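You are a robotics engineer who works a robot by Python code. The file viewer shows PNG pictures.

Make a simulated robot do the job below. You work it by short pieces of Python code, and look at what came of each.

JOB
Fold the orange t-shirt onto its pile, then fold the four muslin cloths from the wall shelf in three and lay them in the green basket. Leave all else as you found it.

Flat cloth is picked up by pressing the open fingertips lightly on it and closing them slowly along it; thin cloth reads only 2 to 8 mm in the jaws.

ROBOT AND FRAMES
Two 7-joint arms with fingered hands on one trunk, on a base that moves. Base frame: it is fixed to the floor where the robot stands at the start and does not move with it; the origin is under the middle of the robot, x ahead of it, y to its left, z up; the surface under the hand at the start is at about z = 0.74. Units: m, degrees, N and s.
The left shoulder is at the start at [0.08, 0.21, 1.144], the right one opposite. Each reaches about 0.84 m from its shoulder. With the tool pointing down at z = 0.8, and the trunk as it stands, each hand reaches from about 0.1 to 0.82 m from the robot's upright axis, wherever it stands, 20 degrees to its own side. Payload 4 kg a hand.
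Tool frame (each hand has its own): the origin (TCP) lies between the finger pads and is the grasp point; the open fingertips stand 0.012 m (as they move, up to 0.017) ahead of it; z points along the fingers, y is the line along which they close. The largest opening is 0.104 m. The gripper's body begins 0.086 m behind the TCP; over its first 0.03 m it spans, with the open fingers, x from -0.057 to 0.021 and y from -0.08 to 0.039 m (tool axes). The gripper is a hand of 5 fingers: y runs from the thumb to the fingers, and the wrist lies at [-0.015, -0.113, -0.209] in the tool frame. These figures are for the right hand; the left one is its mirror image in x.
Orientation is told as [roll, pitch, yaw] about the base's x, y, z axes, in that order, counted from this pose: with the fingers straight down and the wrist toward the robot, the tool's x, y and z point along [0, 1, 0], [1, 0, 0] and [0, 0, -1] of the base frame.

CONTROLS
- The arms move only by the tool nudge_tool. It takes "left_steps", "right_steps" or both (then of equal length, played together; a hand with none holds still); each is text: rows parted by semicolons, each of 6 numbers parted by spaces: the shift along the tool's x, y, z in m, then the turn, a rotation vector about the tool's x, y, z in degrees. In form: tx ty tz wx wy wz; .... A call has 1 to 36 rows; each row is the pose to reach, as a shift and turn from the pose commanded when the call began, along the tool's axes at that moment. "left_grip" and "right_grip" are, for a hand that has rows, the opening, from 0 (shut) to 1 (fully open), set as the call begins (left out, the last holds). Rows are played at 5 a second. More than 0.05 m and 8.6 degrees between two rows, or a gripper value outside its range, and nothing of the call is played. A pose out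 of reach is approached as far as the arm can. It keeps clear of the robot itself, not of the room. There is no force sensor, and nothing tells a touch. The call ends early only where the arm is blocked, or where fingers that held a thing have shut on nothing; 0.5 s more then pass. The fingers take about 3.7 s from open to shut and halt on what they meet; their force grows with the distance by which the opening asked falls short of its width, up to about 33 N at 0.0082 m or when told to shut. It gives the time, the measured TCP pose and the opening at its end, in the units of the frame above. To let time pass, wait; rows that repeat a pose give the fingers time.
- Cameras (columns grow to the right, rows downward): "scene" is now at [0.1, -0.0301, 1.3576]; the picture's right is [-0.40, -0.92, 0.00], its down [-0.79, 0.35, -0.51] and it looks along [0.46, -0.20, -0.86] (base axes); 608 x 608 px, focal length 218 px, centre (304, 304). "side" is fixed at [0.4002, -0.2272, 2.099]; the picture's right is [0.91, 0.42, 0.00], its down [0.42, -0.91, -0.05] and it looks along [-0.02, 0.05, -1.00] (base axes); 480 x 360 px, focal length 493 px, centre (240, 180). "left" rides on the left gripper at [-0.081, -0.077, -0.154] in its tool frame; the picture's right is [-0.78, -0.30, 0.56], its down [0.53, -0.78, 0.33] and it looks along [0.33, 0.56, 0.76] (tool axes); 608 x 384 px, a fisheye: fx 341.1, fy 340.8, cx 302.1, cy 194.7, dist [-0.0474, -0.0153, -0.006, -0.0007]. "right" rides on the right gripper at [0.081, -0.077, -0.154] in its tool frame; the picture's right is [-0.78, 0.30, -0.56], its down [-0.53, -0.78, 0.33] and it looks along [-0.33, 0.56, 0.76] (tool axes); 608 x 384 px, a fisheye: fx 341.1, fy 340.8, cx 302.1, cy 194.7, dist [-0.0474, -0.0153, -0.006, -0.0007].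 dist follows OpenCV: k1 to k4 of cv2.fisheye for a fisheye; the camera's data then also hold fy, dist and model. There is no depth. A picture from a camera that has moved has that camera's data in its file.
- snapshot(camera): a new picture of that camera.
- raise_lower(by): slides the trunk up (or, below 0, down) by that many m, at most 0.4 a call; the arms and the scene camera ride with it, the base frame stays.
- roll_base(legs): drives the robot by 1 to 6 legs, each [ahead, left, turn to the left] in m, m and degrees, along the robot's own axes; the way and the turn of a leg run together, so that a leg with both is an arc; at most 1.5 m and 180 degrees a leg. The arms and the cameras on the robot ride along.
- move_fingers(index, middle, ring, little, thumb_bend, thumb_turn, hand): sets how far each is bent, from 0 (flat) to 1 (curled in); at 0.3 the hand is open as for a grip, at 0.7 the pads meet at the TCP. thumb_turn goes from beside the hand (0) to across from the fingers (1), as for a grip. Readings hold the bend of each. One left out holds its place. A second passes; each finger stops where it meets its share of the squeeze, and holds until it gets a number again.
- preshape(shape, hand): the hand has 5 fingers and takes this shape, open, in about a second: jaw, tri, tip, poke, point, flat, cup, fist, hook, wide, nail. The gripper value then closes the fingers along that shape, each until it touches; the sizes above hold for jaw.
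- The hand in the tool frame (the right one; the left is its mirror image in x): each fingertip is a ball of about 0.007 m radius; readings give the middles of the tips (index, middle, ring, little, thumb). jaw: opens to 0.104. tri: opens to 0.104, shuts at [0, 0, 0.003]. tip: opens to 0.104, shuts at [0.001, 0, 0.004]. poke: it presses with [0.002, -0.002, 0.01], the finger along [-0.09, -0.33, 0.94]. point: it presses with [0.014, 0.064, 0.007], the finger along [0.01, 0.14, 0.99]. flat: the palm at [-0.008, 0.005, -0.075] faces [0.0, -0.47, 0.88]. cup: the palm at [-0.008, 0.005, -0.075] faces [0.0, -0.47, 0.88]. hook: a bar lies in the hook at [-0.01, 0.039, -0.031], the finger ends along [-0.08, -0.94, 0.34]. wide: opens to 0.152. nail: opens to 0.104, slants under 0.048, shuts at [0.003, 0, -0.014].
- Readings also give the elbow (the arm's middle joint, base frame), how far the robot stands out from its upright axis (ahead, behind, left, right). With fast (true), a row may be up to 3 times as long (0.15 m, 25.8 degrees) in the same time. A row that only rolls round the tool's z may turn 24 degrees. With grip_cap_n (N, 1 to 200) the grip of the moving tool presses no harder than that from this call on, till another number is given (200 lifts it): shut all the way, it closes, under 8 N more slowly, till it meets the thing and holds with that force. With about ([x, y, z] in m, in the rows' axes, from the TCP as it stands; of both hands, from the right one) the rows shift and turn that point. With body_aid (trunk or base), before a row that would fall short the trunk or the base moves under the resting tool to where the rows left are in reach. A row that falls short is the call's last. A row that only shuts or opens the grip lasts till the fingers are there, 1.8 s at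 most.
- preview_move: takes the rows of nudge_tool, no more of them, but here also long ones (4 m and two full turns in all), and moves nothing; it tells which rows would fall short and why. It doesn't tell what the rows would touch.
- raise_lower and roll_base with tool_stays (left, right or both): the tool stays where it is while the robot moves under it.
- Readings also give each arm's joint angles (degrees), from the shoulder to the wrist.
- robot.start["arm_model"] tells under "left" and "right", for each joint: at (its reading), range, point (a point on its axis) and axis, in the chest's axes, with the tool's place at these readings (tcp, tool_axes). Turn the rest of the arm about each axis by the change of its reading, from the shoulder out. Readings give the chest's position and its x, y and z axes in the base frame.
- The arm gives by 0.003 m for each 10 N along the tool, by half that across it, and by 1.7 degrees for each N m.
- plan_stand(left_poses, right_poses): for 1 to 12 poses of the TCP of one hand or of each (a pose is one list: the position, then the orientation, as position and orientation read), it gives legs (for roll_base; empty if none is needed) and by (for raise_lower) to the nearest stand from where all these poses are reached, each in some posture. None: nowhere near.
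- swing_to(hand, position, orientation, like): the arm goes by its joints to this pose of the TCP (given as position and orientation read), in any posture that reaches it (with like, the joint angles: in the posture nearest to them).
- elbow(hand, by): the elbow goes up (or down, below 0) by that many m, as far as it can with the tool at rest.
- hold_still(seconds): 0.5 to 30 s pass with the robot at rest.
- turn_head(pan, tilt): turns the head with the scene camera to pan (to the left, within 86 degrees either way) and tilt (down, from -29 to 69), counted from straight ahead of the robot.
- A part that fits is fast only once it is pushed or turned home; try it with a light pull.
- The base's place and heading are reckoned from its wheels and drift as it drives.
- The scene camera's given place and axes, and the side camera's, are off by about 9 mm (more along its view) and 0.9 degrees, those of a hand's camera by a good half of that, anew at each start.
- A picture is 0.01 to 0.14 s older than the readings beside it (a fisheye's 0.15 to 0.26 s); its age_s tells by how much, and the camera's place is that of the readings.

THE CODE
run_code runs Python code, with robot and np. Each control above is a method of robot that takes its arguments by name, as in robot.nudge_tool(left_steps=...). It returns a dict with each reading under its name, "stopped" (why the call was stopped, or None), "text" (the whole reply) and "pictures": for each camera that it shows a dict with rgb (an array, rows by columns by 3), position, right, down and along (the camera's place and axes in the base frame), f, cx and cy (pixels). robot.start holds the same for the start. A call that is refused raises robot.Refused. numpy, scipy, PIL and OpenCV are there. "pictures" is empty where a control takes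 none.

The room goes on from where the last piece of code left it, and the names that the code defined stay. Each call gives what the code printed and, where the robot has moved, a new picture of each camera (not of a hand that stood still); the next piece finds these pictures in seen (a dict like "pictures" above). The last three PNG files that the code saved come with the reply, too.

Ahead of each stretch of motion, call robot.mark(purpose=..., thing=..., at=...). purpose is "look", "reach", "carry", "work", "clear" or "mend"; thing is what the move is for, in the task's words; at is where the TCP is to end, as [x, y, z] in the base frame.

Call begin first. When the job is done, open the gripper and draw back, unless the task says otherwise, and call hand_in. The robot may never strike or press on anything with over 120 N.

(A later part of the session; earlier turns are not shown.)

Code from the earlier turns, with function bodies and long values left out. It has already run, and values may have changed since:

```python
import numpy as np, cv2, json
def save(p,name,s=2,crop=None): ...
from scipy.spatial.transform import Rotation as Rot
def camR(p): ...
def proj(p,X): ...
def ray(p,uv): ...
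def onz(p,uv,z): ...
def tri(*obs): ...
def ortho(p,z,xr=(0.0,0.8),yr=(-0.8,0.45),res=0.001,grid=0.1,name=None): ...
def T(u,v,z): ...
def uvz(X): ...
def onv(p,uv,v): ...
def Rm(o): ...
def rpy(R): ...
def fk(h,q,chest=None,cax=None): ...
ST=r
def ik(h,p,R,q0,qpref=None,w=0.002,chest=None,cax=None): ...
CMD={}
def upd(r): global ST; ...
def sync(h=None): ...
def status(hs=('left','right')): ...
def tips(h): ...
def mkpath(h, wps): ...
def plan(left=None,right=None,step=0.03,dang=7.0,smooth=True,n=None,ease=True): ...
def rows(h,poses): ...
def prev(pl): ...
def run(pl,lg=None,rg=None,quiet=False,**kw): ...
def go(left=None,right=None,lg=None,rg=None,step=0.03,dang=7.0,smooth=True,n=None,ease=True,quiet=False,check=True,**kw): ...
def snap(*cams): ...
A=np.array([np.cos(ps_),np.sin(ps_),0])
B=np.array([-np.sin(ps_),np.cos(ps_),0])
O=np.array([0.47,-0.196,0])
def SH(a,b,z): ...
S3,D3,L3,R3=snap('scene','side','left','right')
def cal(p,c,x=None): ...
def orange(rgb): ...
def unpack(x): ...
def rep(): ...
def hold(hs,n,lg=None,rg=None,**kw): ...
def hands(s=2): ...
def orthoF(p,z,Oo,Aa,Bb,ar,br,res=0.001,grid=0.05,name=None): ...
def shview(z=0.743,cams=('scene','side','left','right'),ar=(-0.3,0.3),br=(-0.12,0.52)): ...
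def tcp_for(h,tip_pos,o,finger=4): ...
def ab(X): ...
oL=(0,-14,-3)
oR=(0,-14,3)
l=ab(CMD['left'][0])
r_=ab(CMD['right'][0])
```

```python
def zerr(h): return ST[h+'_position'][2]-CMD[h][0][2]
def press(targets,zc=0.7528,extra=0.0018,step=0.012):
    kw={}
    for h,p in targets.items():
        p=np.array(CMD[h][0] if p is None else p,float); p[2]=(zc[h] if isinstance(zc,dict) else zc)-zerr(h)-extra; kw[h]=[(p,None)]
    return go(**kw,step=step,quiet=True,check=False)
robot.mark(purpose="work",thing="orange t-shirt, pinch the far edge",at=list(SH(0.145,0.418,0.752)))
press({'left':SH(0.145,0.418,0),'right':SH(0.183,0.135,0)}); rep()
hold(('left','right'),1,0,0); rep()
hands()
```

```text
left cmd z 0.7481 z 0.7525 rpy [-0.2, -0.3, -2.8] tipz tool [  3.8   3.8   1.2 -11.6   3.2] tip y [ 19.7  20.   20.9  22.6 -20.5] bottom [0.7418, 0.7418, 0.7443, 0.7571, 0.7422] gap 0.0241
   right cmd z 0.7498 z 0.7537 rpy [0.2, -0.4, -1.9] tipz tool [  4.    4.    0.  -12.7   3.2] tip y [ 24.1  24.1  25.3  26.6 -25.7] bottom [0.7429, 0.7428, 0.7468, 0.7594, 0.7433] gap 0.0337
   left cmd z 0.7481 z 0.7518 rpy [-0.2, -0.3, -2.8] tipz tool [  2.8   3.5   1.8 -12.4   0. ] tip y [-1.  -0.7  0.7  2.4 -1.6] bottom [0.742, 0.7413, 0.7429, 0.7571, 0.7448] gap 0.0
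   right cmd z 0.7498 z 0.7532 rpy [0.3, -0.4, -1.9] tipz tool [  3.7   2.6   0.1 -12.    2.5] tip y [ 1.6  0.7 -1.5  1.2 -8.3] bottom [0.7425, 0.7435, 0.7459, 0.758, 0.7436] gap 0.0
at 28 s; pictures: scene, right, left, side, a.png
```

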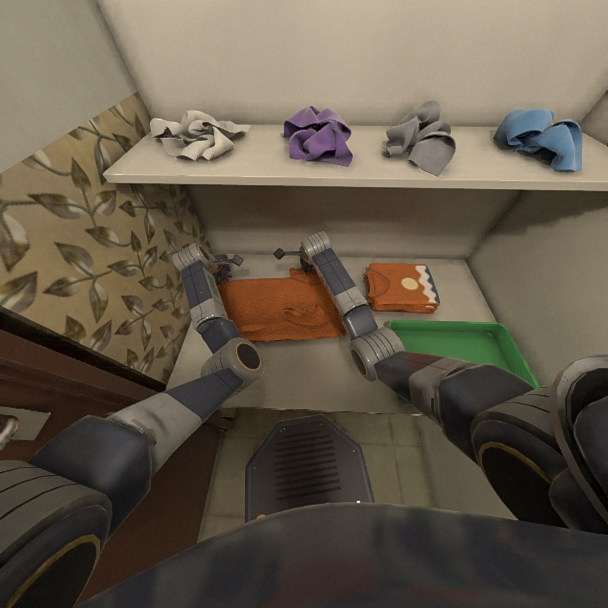

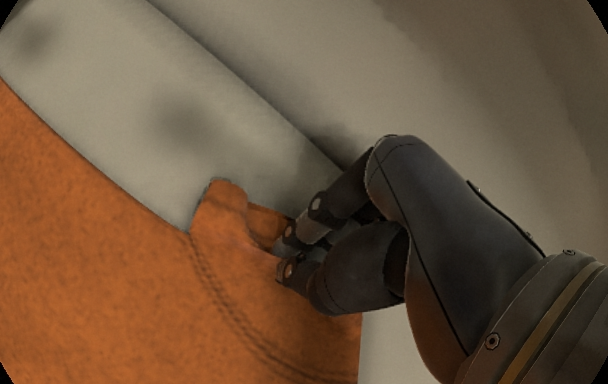

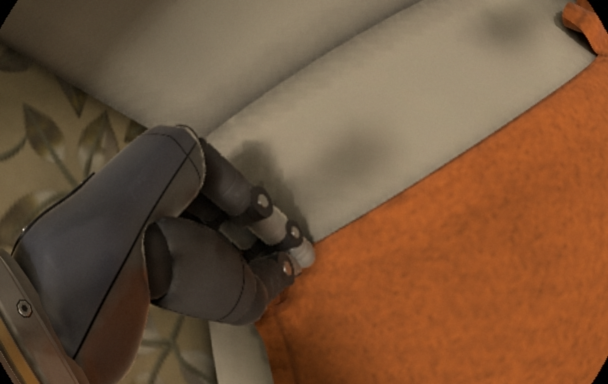

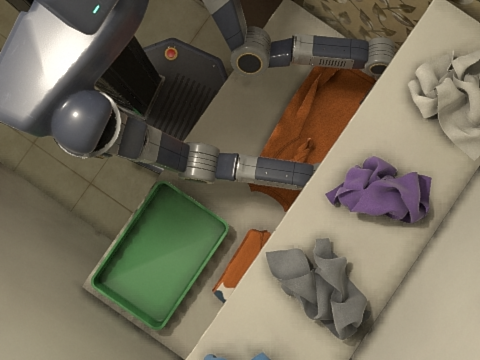

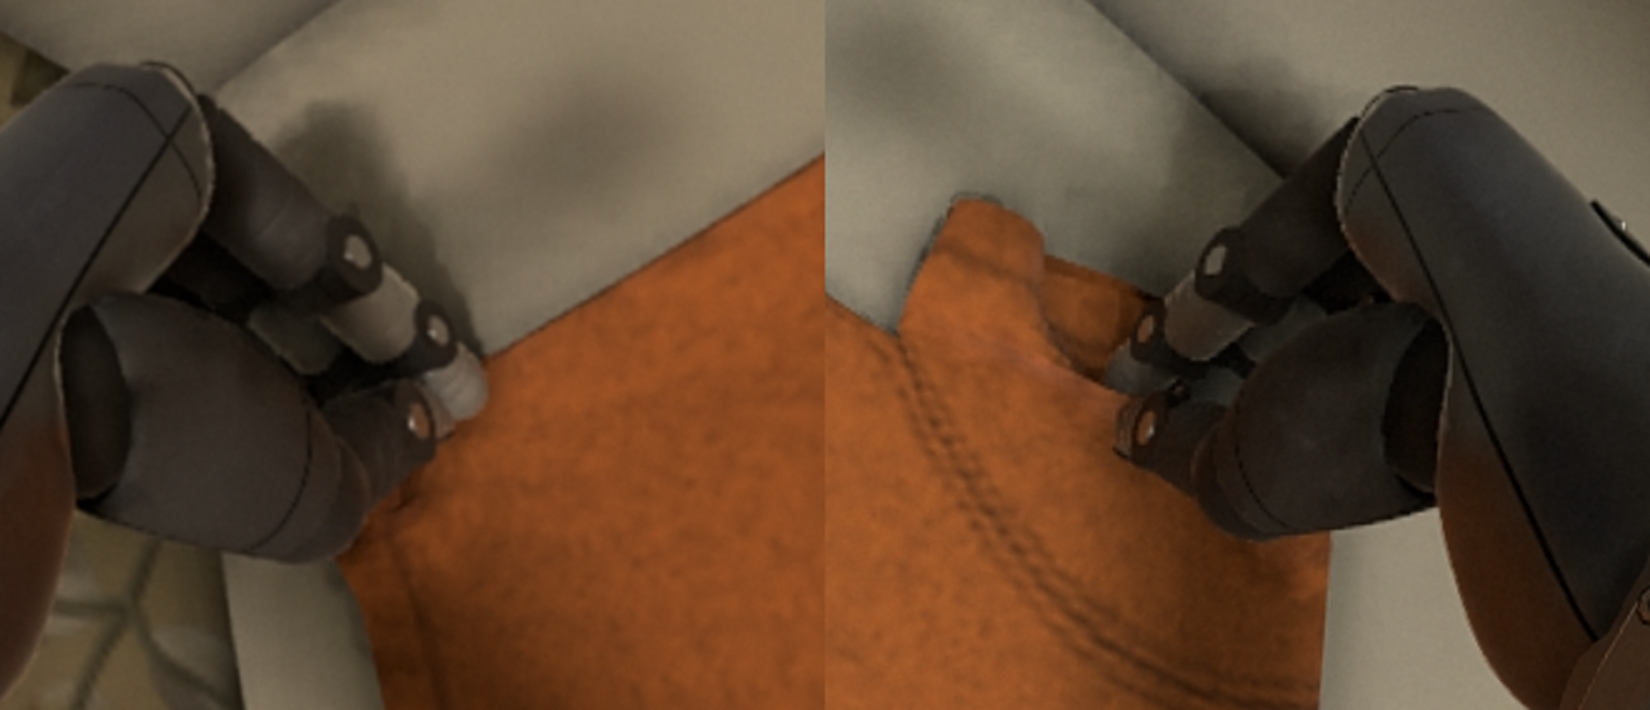

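```python
robot.mark(purpose="work",thing="orange t-shirt, fold the far side in",at=list(SH(0.14,0.418,0.772)))
go(left=[(SH(0.14,0.418,0.770),None)],right=[(SH(0.178,0.135,0.772),None)],step=0.012,check=False); rep()
hands()
```

```text
t 29.0 stopped None chest z 1.1431
left pos [0.66  0.2   0.771] err mm [ 0.  -1.4  1.5] rpy [-0.2, -0.2, -2.8] gap 0.0 elbow uvz [0.245 0.156 0.931] q [-23.5, 47.4, 49.6, 63.0, -19.0, -62.5, -25.3]
right pos [ 0.663 -0.084  0.773] err mm [-0.2 -0.3  1. ] rpy [0.2, -0.2, -1.9] gap 0.0 elbow uvz [ 0.292 -0.132  0.909] q [-10.3, 42.5, -6.9, 58.4, -7.1, -65.0, 19.8]
   left cmd z 0.7700 z 0.7715 rpy [-0.2, -0.2, -2.8] tipz tool [  2.8   4.9   1.8 -12.4  -0.7] tip y [-1.   1.3  0.7  2.4 -1.7] bottom [0.7617, 0.7596, 0.7626, 0.7768, 0.7652] gap 0.0
   right cmd z 0.7720 z 0.7730 rpy [0.2, -0.2, -1.9] tipz tool [  4.    2.3   0.1 -12.    3.7] tip y [ 2.8  2.2 -1.5  1.2 -7.1] bottom [0.762, 0.7637, 0.7658, 0.7779, 0.7623] gap 0.0
at 29 s; pictures: scene, right, left, side, a.png
```

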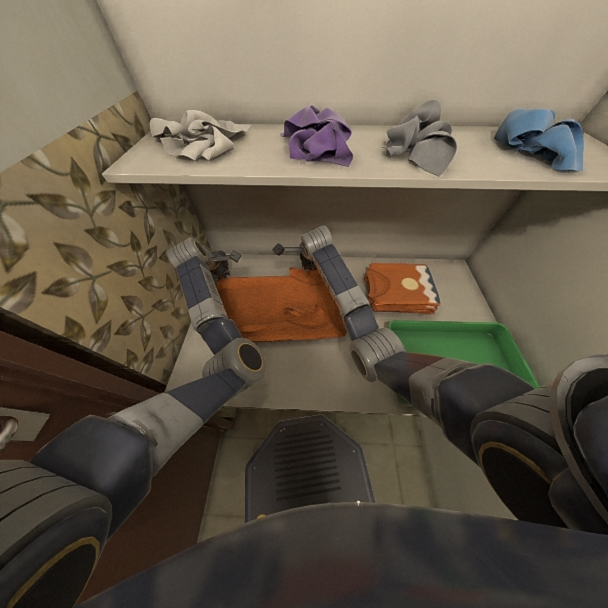

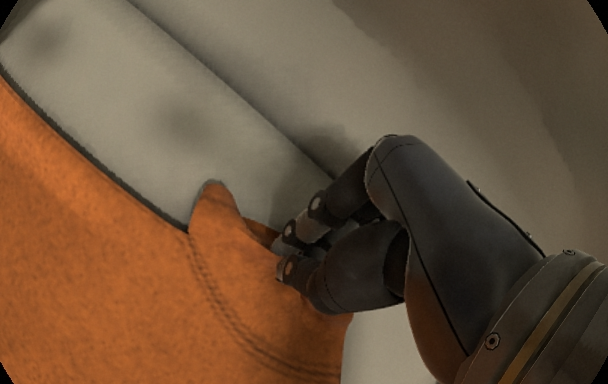

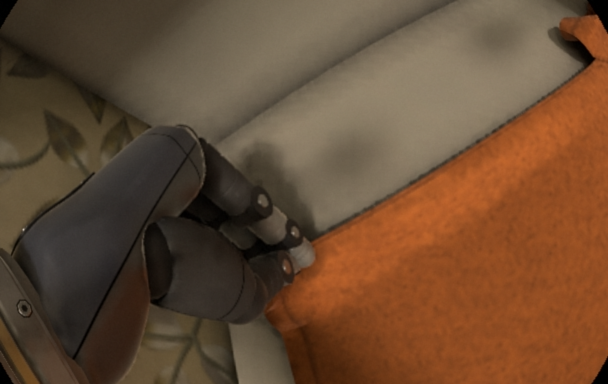

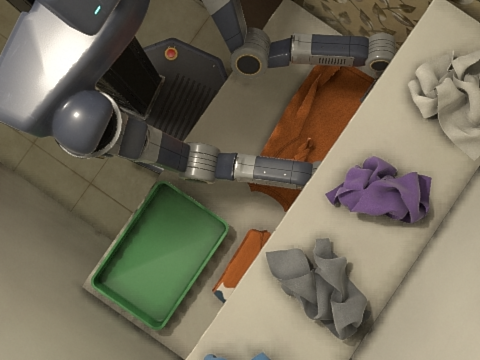

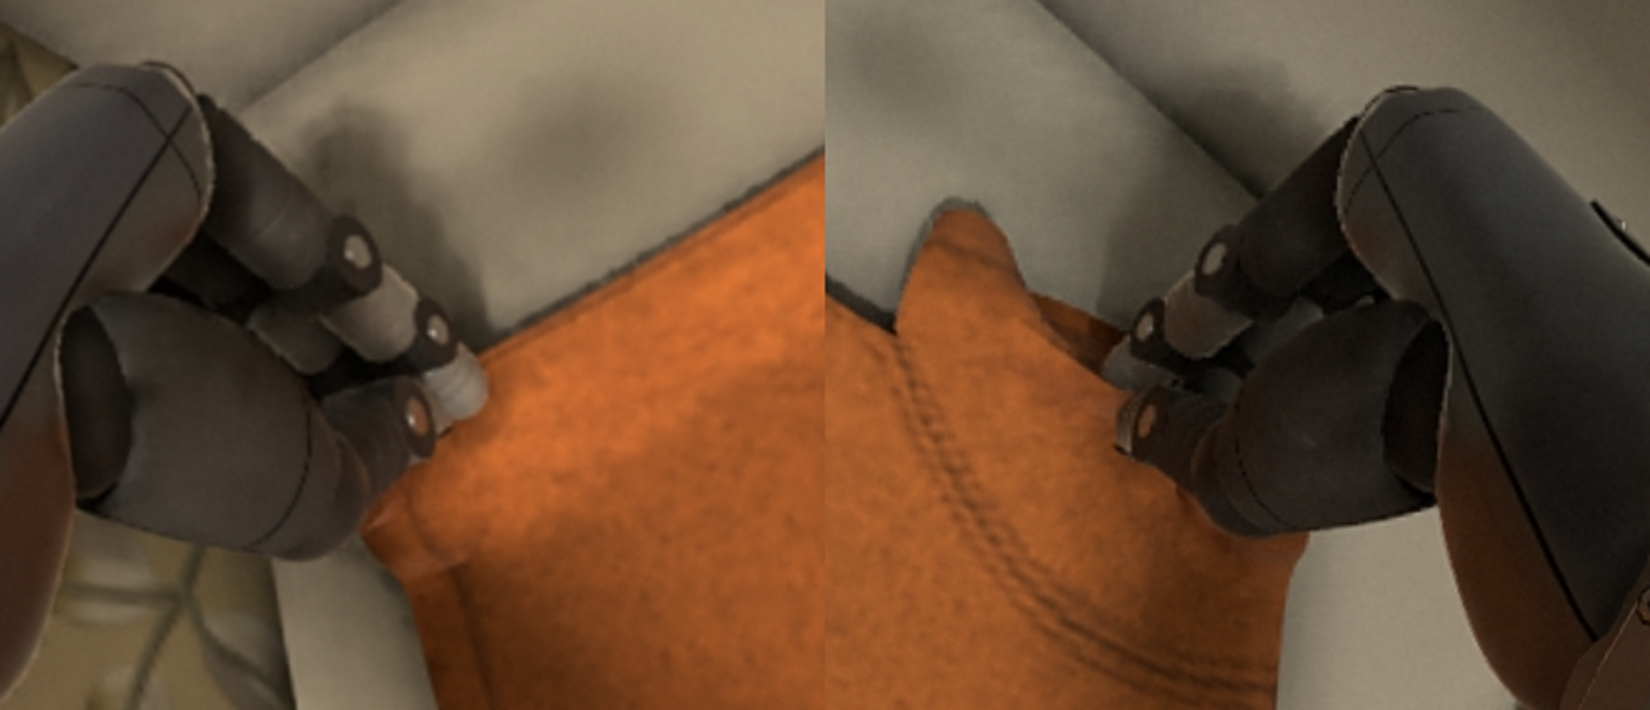

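```python
robot.mark(purpose="work",thing="orange t-shirt, fold the far side in",at=list(SH(0.045,0.418,0.765)))
go(left=[(SH(0.122,0.418,0.788),None),(SH(0.095,0.418,0.796),None),(SH(0.066,0.418,0.786),None),(SH(0.046,0.418,0.765),None)],
   right=[(SH(0.15,0.135,0.812),None),(SH(0.09,0.135,0.836),None),(SH(0.028,0.135,0.812),None),(SH(-0.004,0.135,0.772),None)],step=0.02)
hands(); shview()
```

```text
preview 14 rows: every row is in reach
t 32.3 stopped None chest z 1.144
left pos [0.567 0.212 0.767] err mm [ 0.1 -0.9  2.1] rpy [-0.2, -0.2, -2.8] gap 0.0 elbow uvz [0.173 0.139 0.885] q [-35.6, 32.5, 56.9, 87.0, -10.6, -71.0, -27.6]
right pos [ 0.481 -0.061  0.773] err mm [-1.2  0.   0.6] rpy [0.2, -0.3, -1.9] gap 0.0 elbow uvz [ 0.159 -0.176  0.847] q [-16.0, 13.0, -11.2, 100.1, -15.1, -79.7, 27.9]
at 32 s; pictures: scene, right, left, side, a.png, b.png
```

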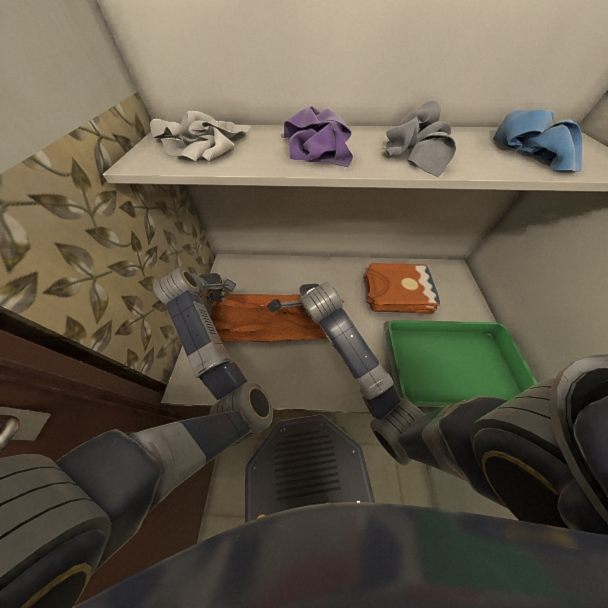

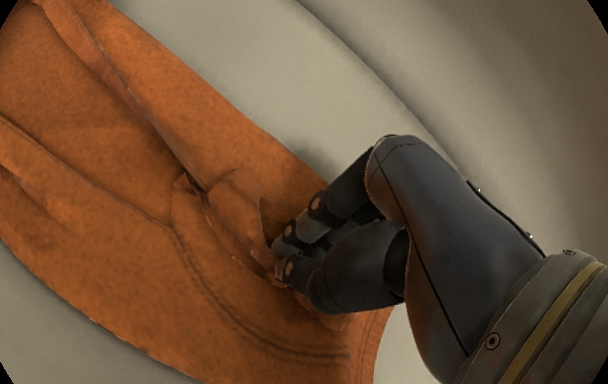

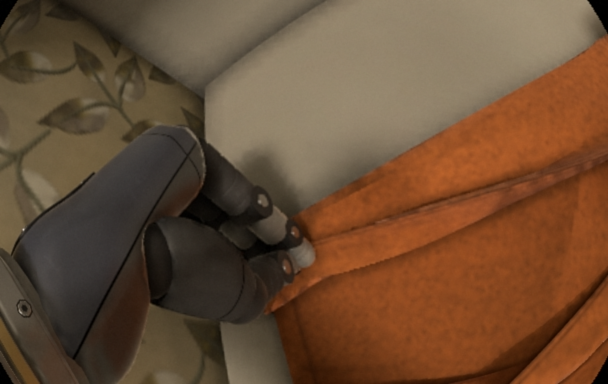

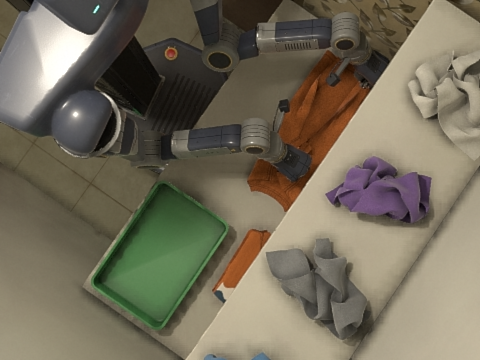

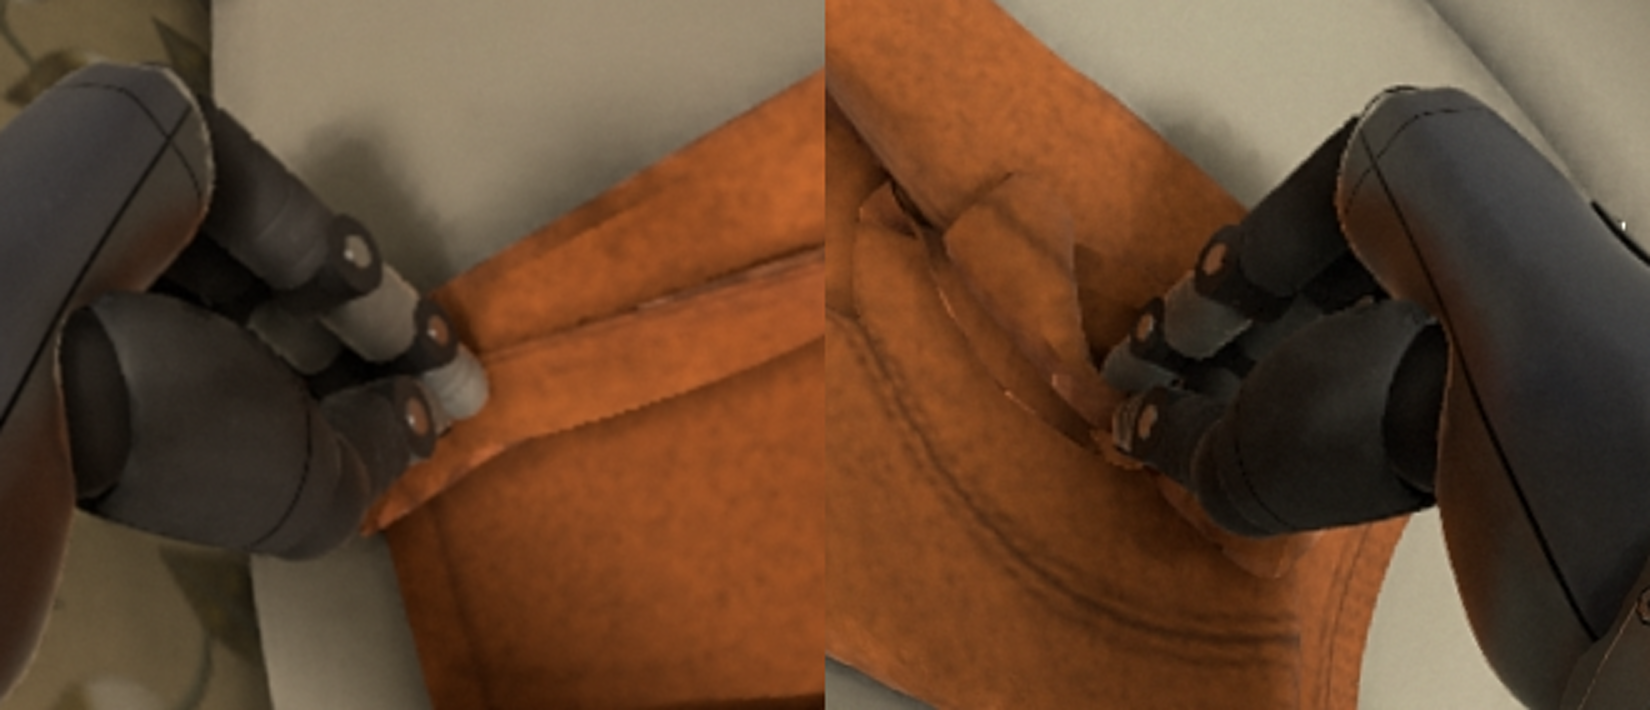

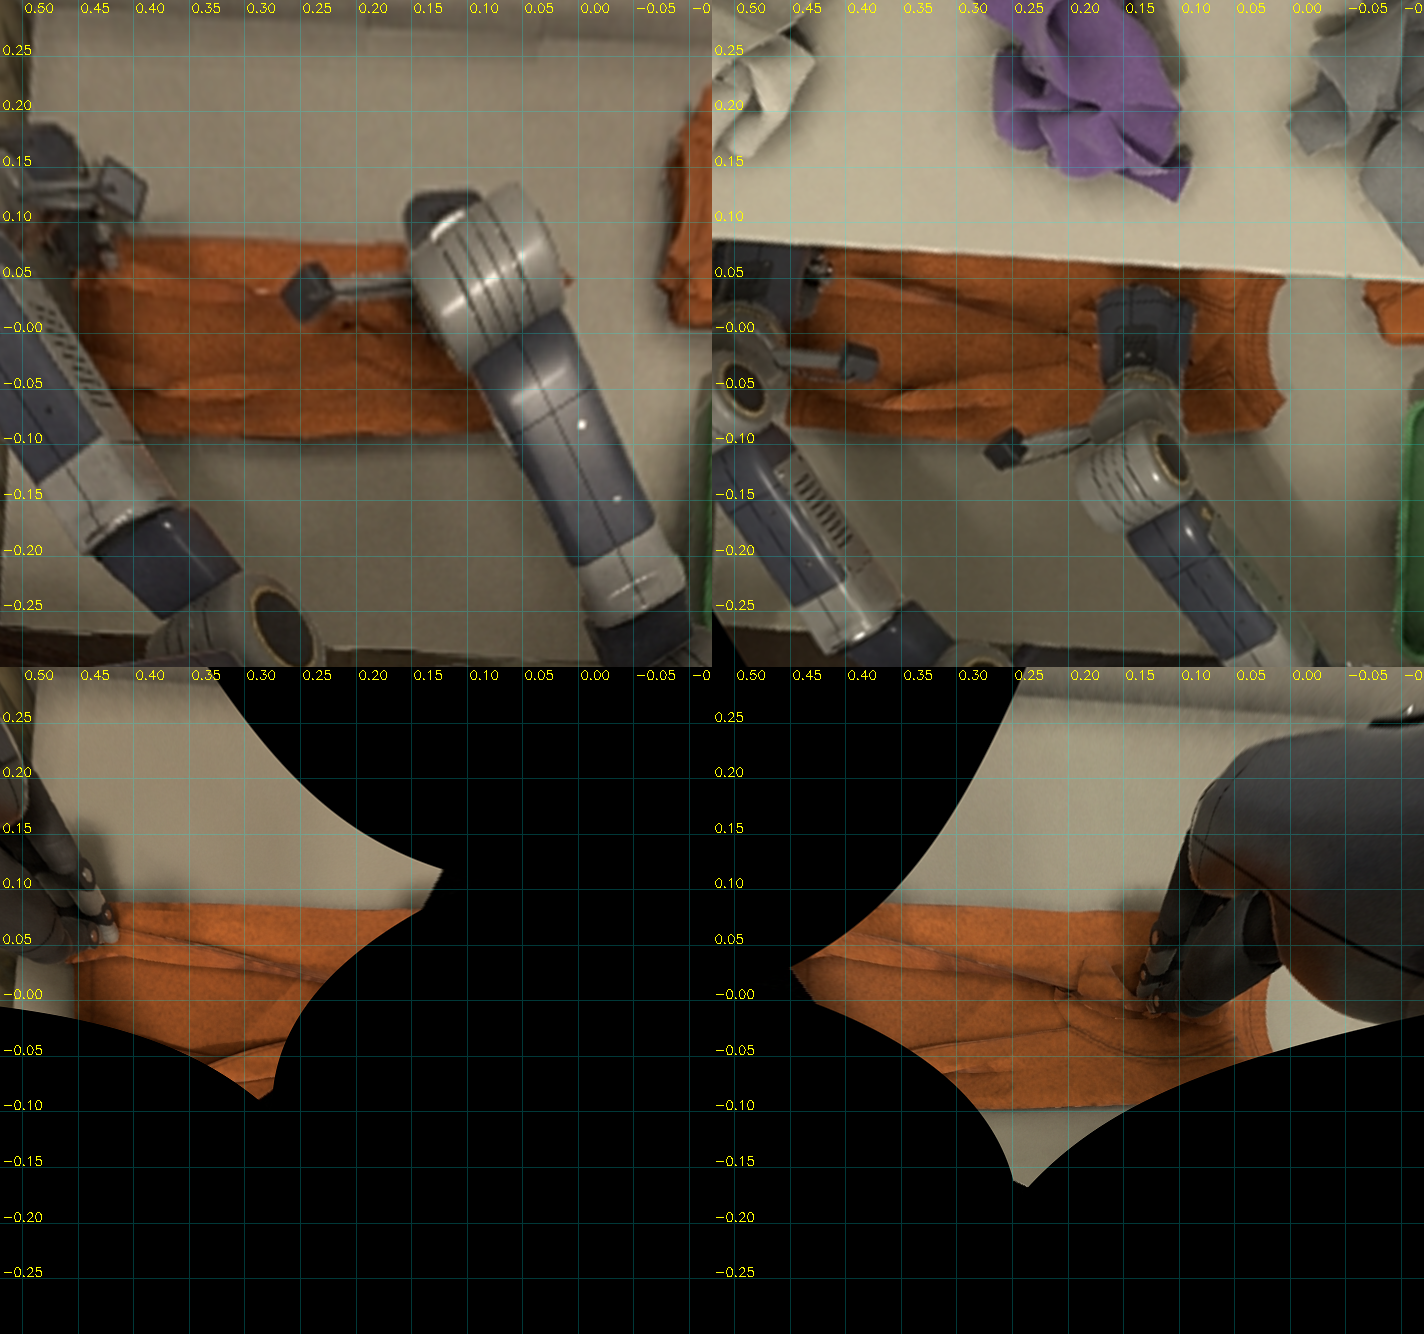

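```python
robot.mark(purpose="clear",thing="orange t-shirt, far flap",at=list(SH(0.035,0.418,0.80)))
hold(('left','right'),1,0.36,0.40)
go(left=[(SH(0.036,0.418,0.80),None)],right=[(SH(-0.014,0.135,0.81),None)],step=0.02,check=False,quiet=True)
pl=plan(left=[(SH(-0.05,0.27,0.82),(0,0,-45)),(SH(-0.068,0.03,0.80),(0,0,-80))],right=[(SH(0.04,0.06,0.82),(0,0,40)),(SH(0.06,0.03,0.80),(0,0,70))],step=0.035)
prev(pl)
shview()
```

```text
preview 15 rows: every row is in reach
at 35 s; pictures: scene, right, left, side, b.png
```

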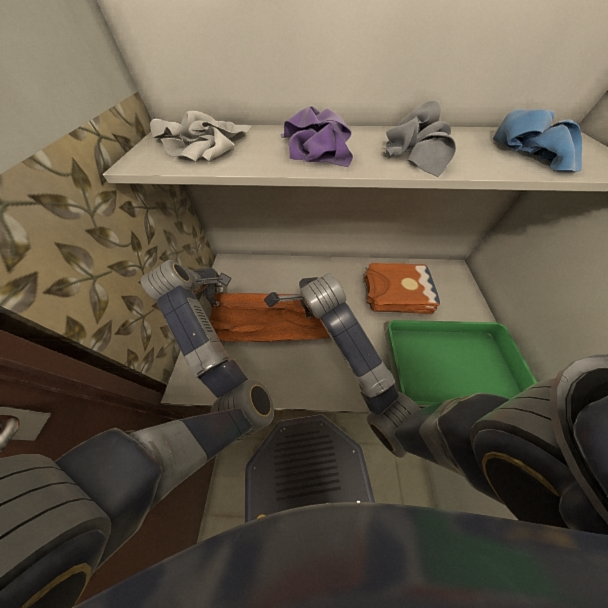

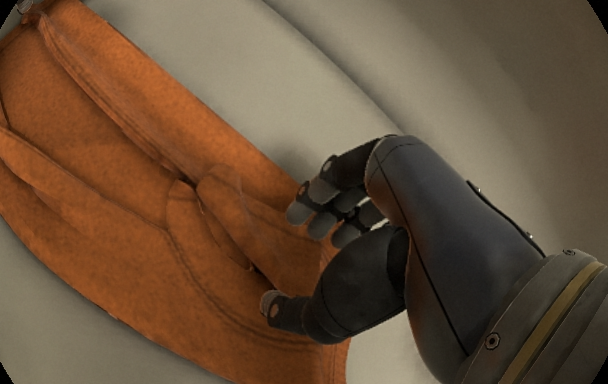

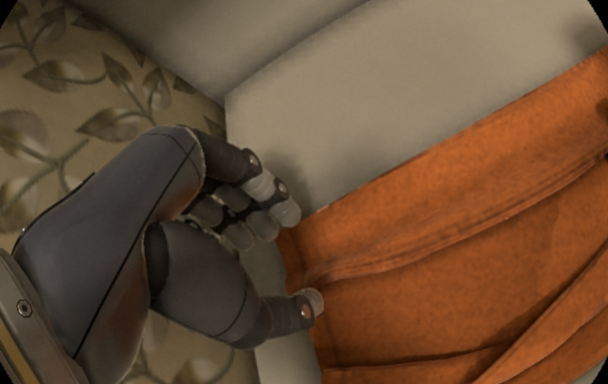

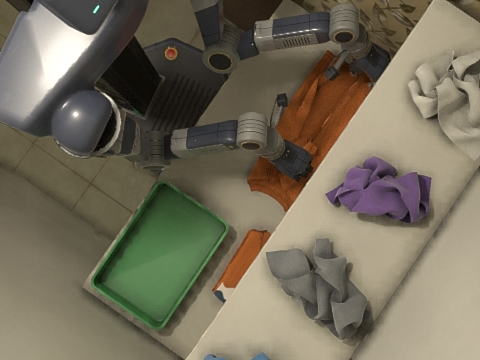

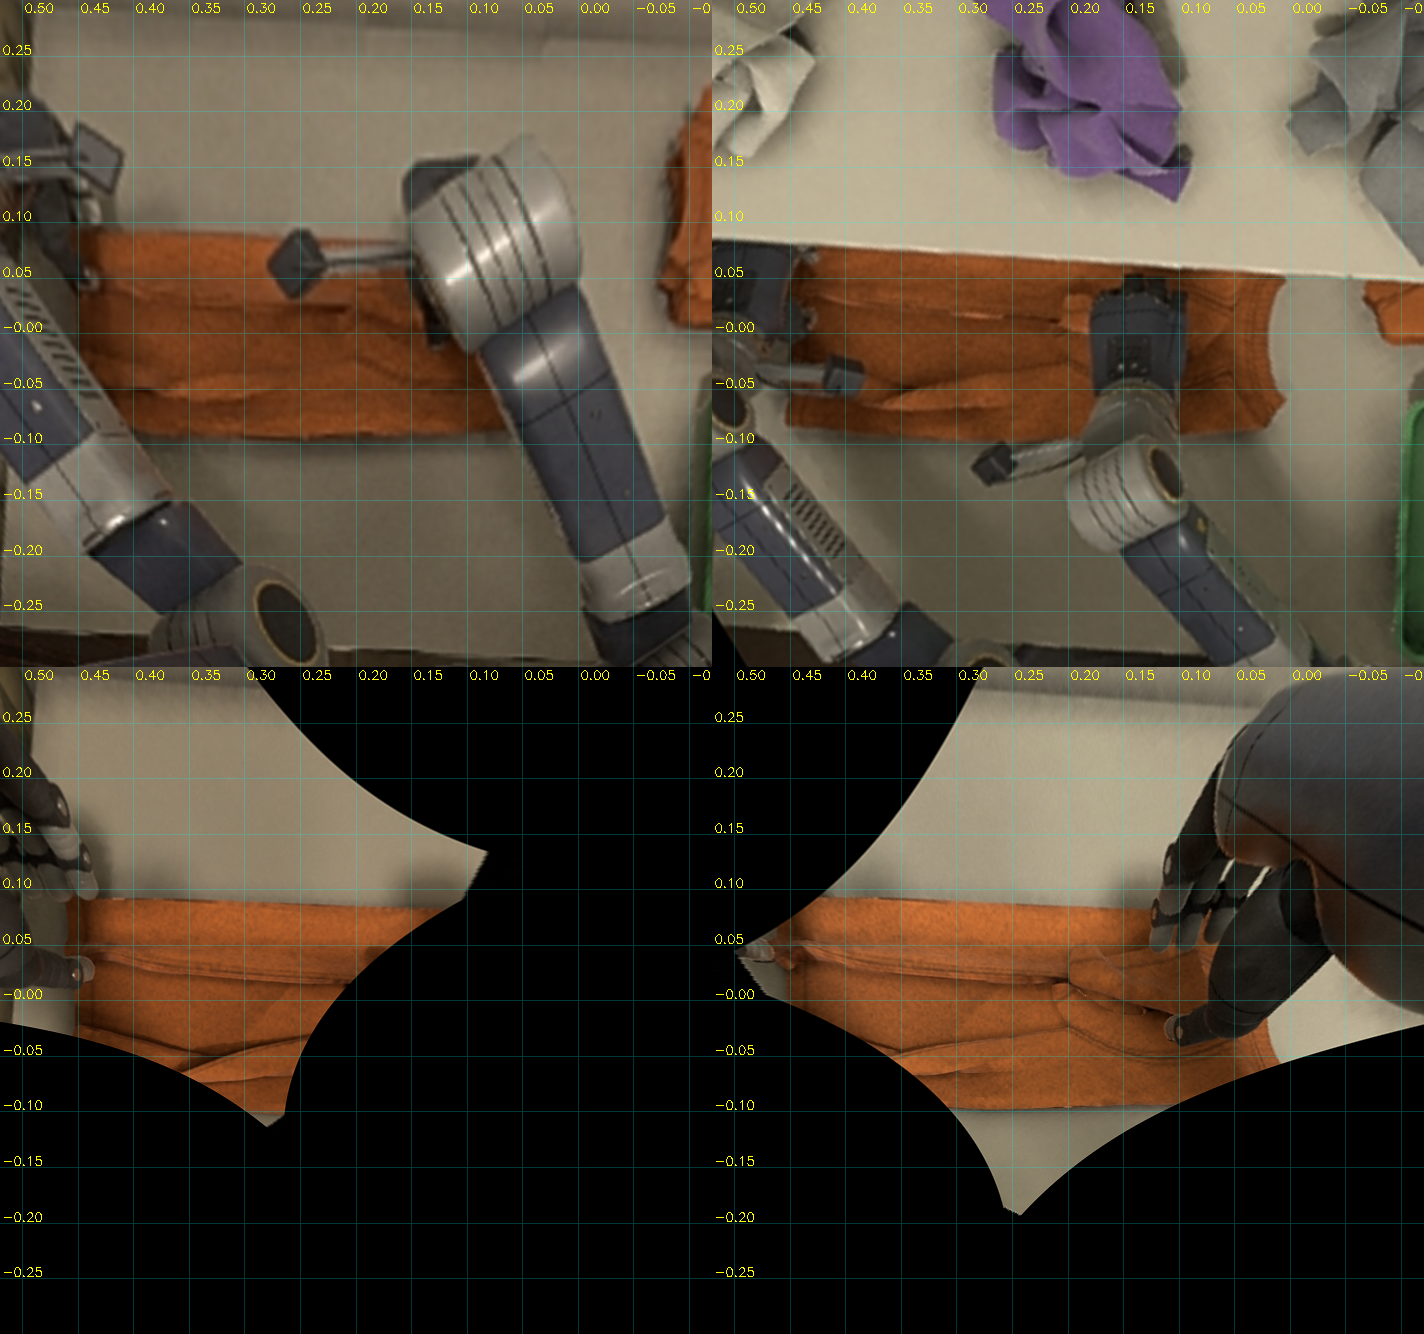

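```python
def jac(h,q,chest=None,cax=None):
    p,R,_=fk(h,q,chest,cax); J=np.zeros((6,7))
    for i in range(7):
        d=np.array(q,float); d[i]+=0.01; p2,R2,_=fk(h,d,chest,cax)
        J[:3,i]=(p2-p)/np.radians(0.01); J[3:,i]=Rot.from_matrix(R2@R.T).as_rotvec()/np.radians(0.01)
    return p,R,J
def simq(h,q,poses,chest=None,cax=None):
    q=np.array(q,float); out=[]
    for pt,Rt in poses:
        for _ in range(3):
            p,R,J=jac(h,q,chest,cax); e=np.r_[pt-p,Rot.from_matrix(Rt@R.T).as_rotvec()]
            q=q+np.degrees(J.T@np.linalg.solve(J@J.T+1e-5*np.eye(6),e))
        out.append(q.copy())
    return out
q0=[-39.5,23.7,54.1,130.8,-8.9,-108.7,-23.8]; p0=fk('left',q0)[0]; p1=SH(-0.14,0.415,0.80)
print(simq('left',q0,[(p0+(p1-p0)*t,Rm((0,0,-3*t))) for t in np.linspace(0.1,1,10)])[-1].round(1),'seen [-48.6,-15.2,53.8,126.6,14.4,-79.7,-0.7]')
q0=[-52.8,-5.4,57.1,108.0,10.5,-54.3,-7.0]; p0=fk('left',q0)[0]; p1=SH(0.146,0.415,0.775)
print(simq('left',q0,[(p0+(p1-p0)*t,Rm((0,-14*(1-t),-3))) for t in np.linspace(0.1,1,10)])[-1].round(1),'seen [-23.6,48.8,49.9,62.1,-20.3,-62.6,-24.9]')
def simplan(pl,every=3):
    for h,ps in pl.items():
        qs=simq(h,ST[h+'_joint angles'],ps)
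        for i in list(range(0,len(qs)-1,every))+[len(qs)-1]:
            pts=fk(h,qs[i])[2]; print(h,i,qs[i].round(0),'elbow',uvz(pts[3]),'wrist',uvz(pts[5]))
simplan(pl)
```

```text
[-50.5 -15.4  55.4 126.2  14.5 -79.6  -0.5] seen [-48.6,-15.2,53.8,126.6,14.4,-79.7,-0.7]
[-23.5  49.9  51.7  60.3 -21.8 -61.3 -25.9] seen [-23.6,48.8,49.9,62.1,-20.3,-62.6,-24.9]
left 0 [-37.  32.  55.  95.  -9. -80. -31.] elbow [0.17  0.138 0.884] wrist [0.387 0.302 1.013]
left 3 [-43.  26.  55. 104.   1. -89. -39.] elbow [0.137 0.141 0.87 ] wrist [0.356 0.277 1.024]
left 6 [-49.  23.  51. 107.   9. -96. -45.] elbow [0.116 0.141 0.863] wrist [0.349 0.232 1.029]
left 9 [-57.  24.  45. 103.  10. -95. -46.] elbow [0.109 0.13  0.865] wrist [0.361 0.158 1.026]
left 12 [-61.  30.  39.  91.   9. -91. -49.] elbow [0.12  0.105 0.877] wrist [0.384 0.075 1.017]
left 14 [-62.  36.  36.  81.   9. -87. -51.] elbow [0.133 0.086 0.891] wrist [0.403 0.025 1.009]
right 0 [-14.  16. -10. 105. -10. -86.  19.] elbow [ 0.174 -0.171  0.85 ] wrist [ 0.376 -0.028  1.021]
right 3 [ -4.  18.  -5. 103.   7. -85.  -8.] elbow [ 0.189 -0.177  0.853] wrist [ 0.419 -0.092  1.027]
right 6 [  4.  25.  -2.  95.  25. -90. -35.] elbow [ 0.222 -0.184  0.863] wrist [ 0.471 -0.148  1.029]
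right 9 [  9.  30.  -2.  86.  32. -95. -51.] elbow [ 0.247 -0.192  0.874] wrist [ 0.507 -0.177  1.025]
right 12 [ 11.  34.  -3.  78.  37. -98. -63.] elbow [ 0.266 -0.198  0.884] wrist [ 0.536 -0.193  1.016]
right 14 [ 12.  36.  -3.  74.  39. -99. -69.] elbow [ 0.274 -0.201  0.889] wrist [ 0.549 -0.196  1.009]
at 35 s; pictures: none, as the robot has not moved
```

```python
save(S3,'a.png',7,(350,245,545,420)); save(D3,'b.png',6,(70,165,290,345))
```

```text
at 35 s; pictures: a.png, b.png
```

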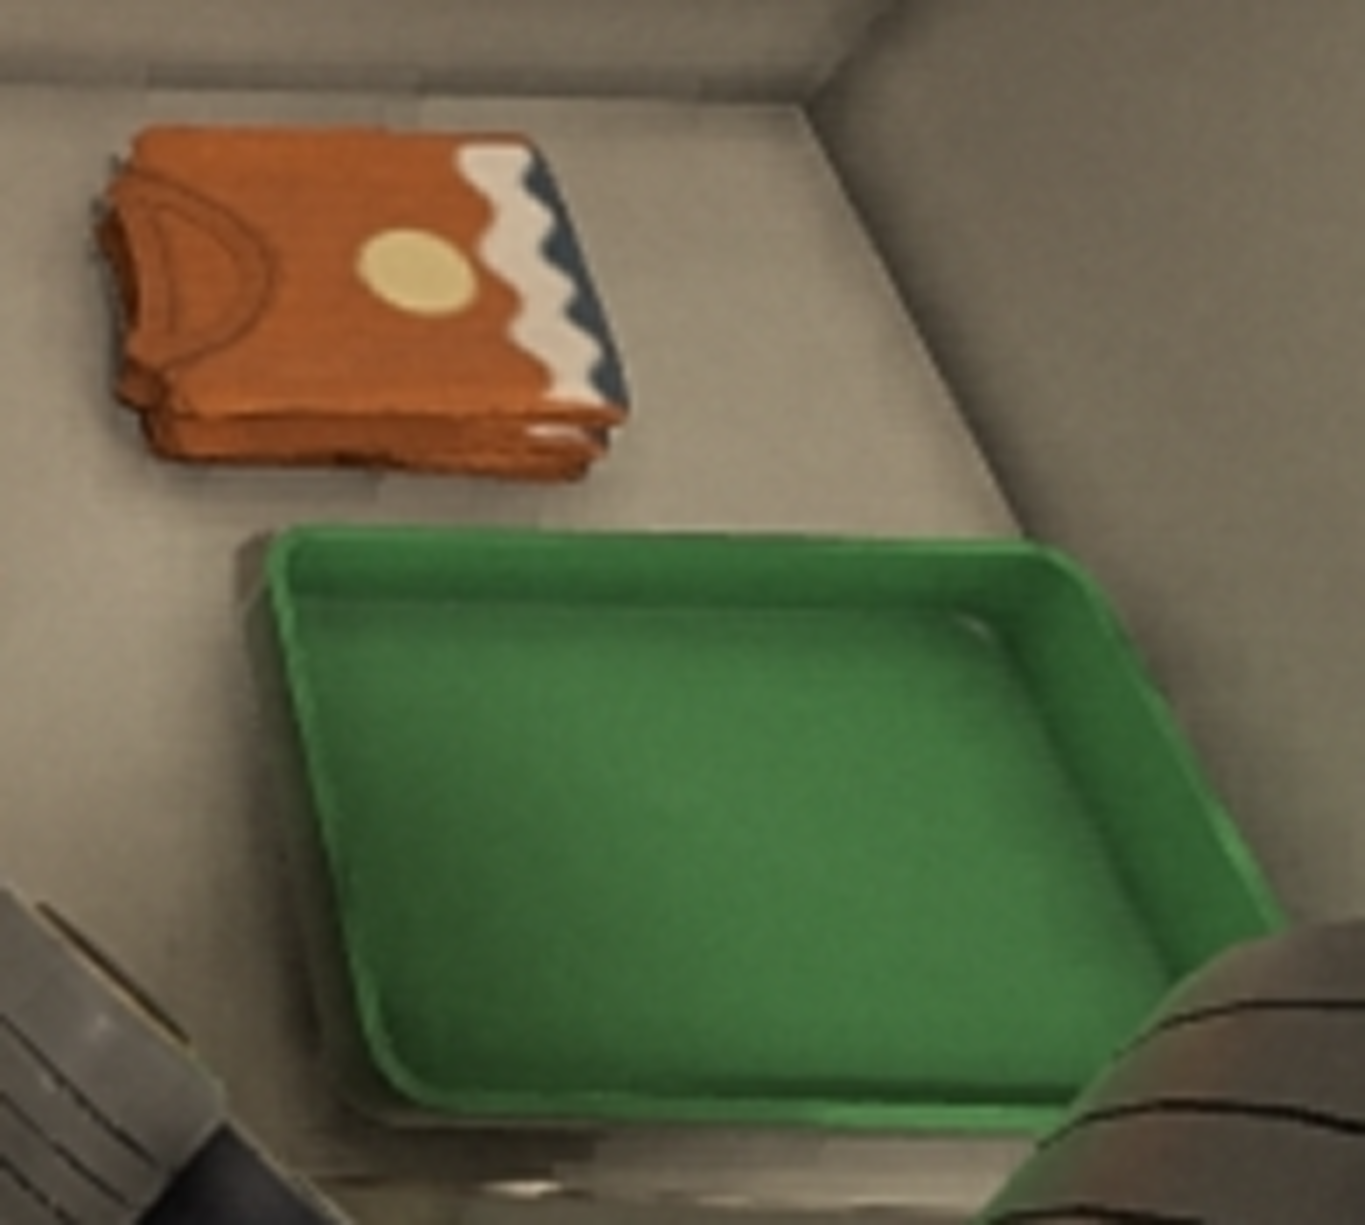

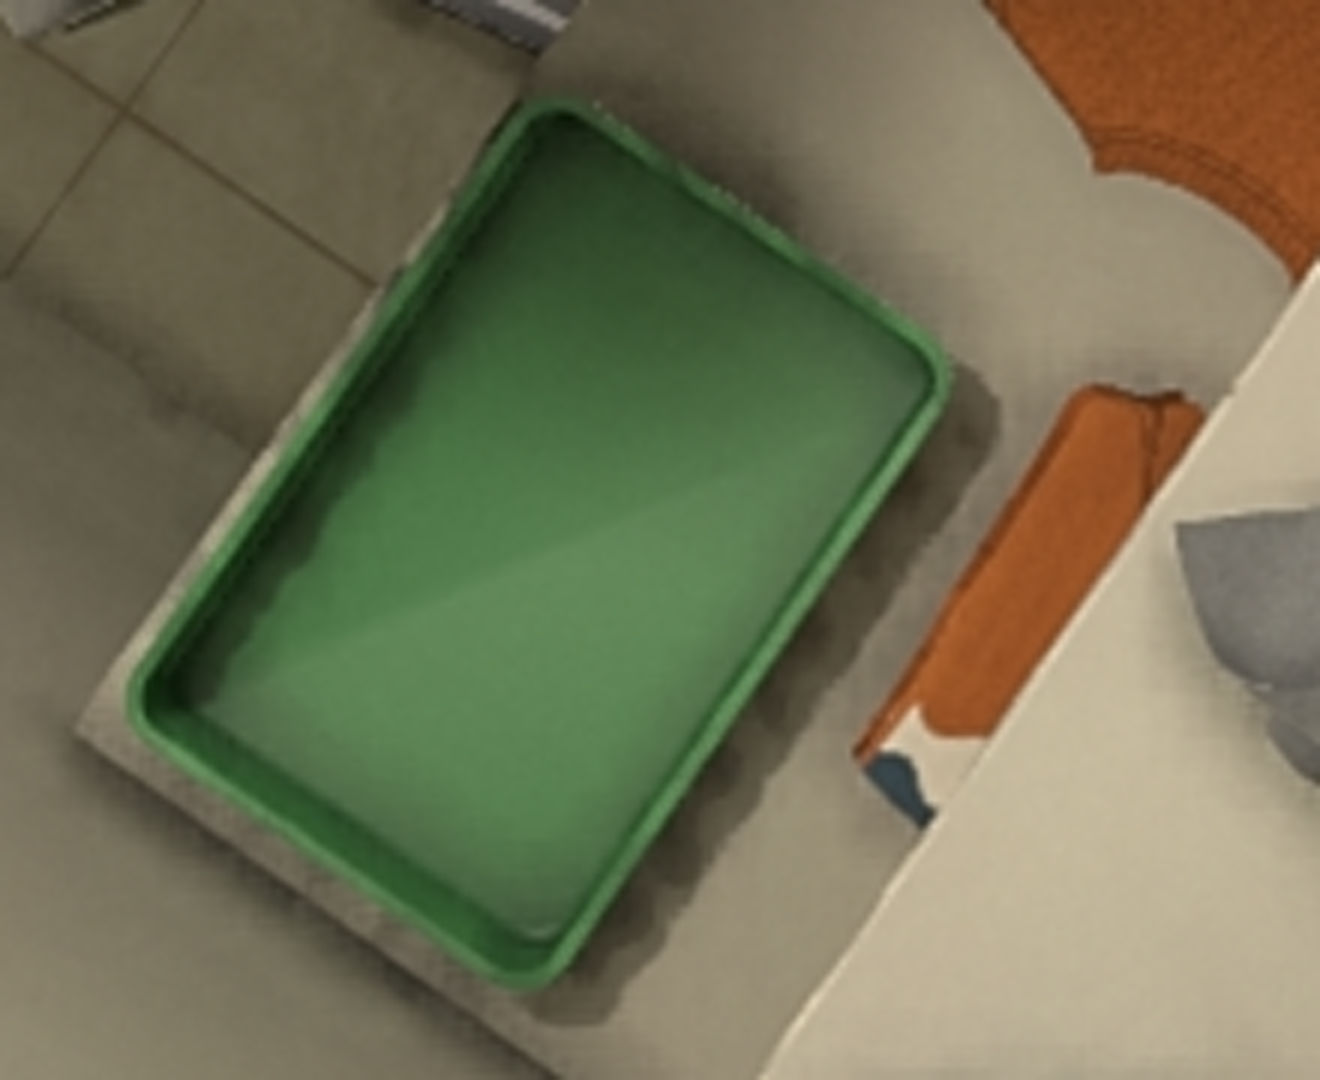

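```python
cs=cal(S3,'scene'); cd=cal(D3,'side')
def px(q,s,o): return (np.array(q,float)+0.5)/s-0.5+np.array(o)
fs=lambda q:px(q,7,(350,245)); fd=lambda q:px(q,6,(70,165))
for n,a,b in [('basket far left',(278,535),(952,372)),('basket far right',(1072,556),(528,990)),('basket near left',(392,1095),(550,98)),('pile near right',(628,412),(856,756)),('pile near left',(170,402),(1092,392)),('print',(545,385),(920,708))]:
    X,e=tri((cs,fs(a)),(cd,fd(b))); print(n,uvz(X),np.round(e,4))
for z in(0.79,0.80):
    print(z,[uvz(onz(cd,fd(q),z))[:2] for q in[(480,160),(160,630),(620,125),(900,320),(900,450),(590,935),(450,958),(170,765)]])
print('floor',[uvz(onz(cs,fs(q),0.744))[:2] for q in[(400,605),(930,612),(1040,720),(1160,960)]])
print('pile top',[uvz(onz(cs,fs(q),0.78))[:2] for q in[(140,128),(528,135),(628,412),(170,405),(125,360),(112,185)]])
print('pile bottom',[uvz(onz(cs,fs(q),0.742))[:2] for q in[(165,460),(580,480)]])
print('walls',[uvz(onz(cs,fs(q),0.74))[:2] for q in[(20,85),(800,103),(1020,530)]],uvz(onz(cd,fd((76,730)),0.74)))
```

```text
basket far left [ 0.439 -0.226  0.794] [0. 0.]
basket far right [ 0.436 -0.552  0.797] [0. 0.]
basket near left [ 0.222 -0.226  0.785] [0. 0.]
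pile near right [ 0.498 -0.386  0.805] [0.001 0.001]
pile near left [ 0.498 -0.193  0.803] [0.006 0.006]
print [ 0.51  -0.353  0.807] [0.001 0.001]
0.79 [array([ 0.212, -0.266]), array([ 0.213, -0.516]), array([ 0.255, -0.218]), array([ 0.407, -0.22 ]), array([ 0.439, -0.268]), array([ 0.445, -0.519]), array([ 0.4  , -0.562]), array([ 0.25 , -0.562])]
0.8 [array([ 0.214, -0.265]), array([ 0.214, -0.513]), array([ 0.257, -0.218]), array([ 0.407, -0.22 ]), array([ 0.439, -0.267]), array([ 0.445, -0.517]), array([ 0.4  , -0.559]), array([ 0.251, -0.559])]
floor [array([ 0.433, -0.295]), array([ 0.436, -0.529]), array([ 0.386, -0.554]), array([ 0.286, -0.553])]
pile top [array([ 0.691, -0.207]), array([ 0.69 , -0.408]), array([ 0.516, -0.404]), array([ 0.515, -0.196]), array([ 0.54 , -0.179]), array([ 0.65 , -0.187])]
pile bottom [array([ 0.509, -0.203]), array([ 0.503, -0.396])]
walls [array([ 0.763, -0.159]), array([ 0.759, -0.597]), array([ 0.482, -0.592])] [ 0.198 -0.588  0.74 ]
at 35 s; pictures: none, as the robot has not moved
```

```python
robot.mark(purpose="reach",thing="orange t-shirt, shoulders",at=list(SH(-0.068,0.03,0.785)))
upd(robot.raise_lower(by=0.06)); sync(); status()
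pl=plan(left=[(SH(-0.05,0.27,0.835),(0,0,-45)),(SH(-0.068,0.035,0.79),(0,0,-82))],right=[(SH(0.04,0.06,0.83),(0,0,40)),(SH(0.058,0.03,0.79),(0,0,74))],step=0.035)
if prev(pl): run(pl,lg=0.42,rg=0.42)
print(ab(tips('left')),ab(tips('right')))
hands(); shview(ar=(-0.2,0.2),br=(-0.15,0.5))
```

```text
t 36.0 stopped None chest z 1.2036
left pos [0.556 0.213 0.861] err mm [0. 0. 0.] rpy [-0.2, -0.1, -2.8] gap 0.0369 elbow uvz [0.179 0.135 0.949] q [-35.9, 34.0, 56.1, 92.8, -12.0, -77.7, -27.8]
right pos [ 0.471 -0.061  0.87 ] err mm [0. 0. 0.] rpy [0.1, -0.1, -2.0] gap 0.0403 elbow uvz [ 0.171 -0.17   0.909] q [-16.6, 15.5, -11.6, 105.5, -14.8, -87.9, 26.9]
preview 15 rows: every row is in reach
t 40.1 stopped None chest z 1.204
left pos [ 0.406 -0.152  0.79 ] err mm [-0.6  1.3 -0.3] rpy [0.3, 0.0, -82.2] gap 0.0418 elbow uvz [0.118 0.105 0.937] q [-61.7, 30.1, 37.5, 74.3, 12.8, -77.7, -58.0]
right pos [ 0.532 -0.173  0.791] err mm [ 0.7 -0.1  0.7] rpy [0.1, -0.1, 73.9] gap 0.0421 elbow uvz [ 0.259 -0.202  0.941] q [12.5, 32.7, -4.3, 65.2, 39.1, -91.7, -79.4]
[[-0.067  0.006  0.786]
 [-0.051  0.012  0.786]
 [-0.034  0.015  0.79 ]
 [-0.019  0.017  0.804]
 [-0.076  0.064  0.787]] [[0.057 0.059 0.787]
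 [0.075 0.057 0.787]
 [0.09  0.055 0.79 ]
 [0.106 0.054 0.802]
 [0.053 0.001 0.787]]
at 40 s; pictures: scene, right, left, side, a.png, b.png
```

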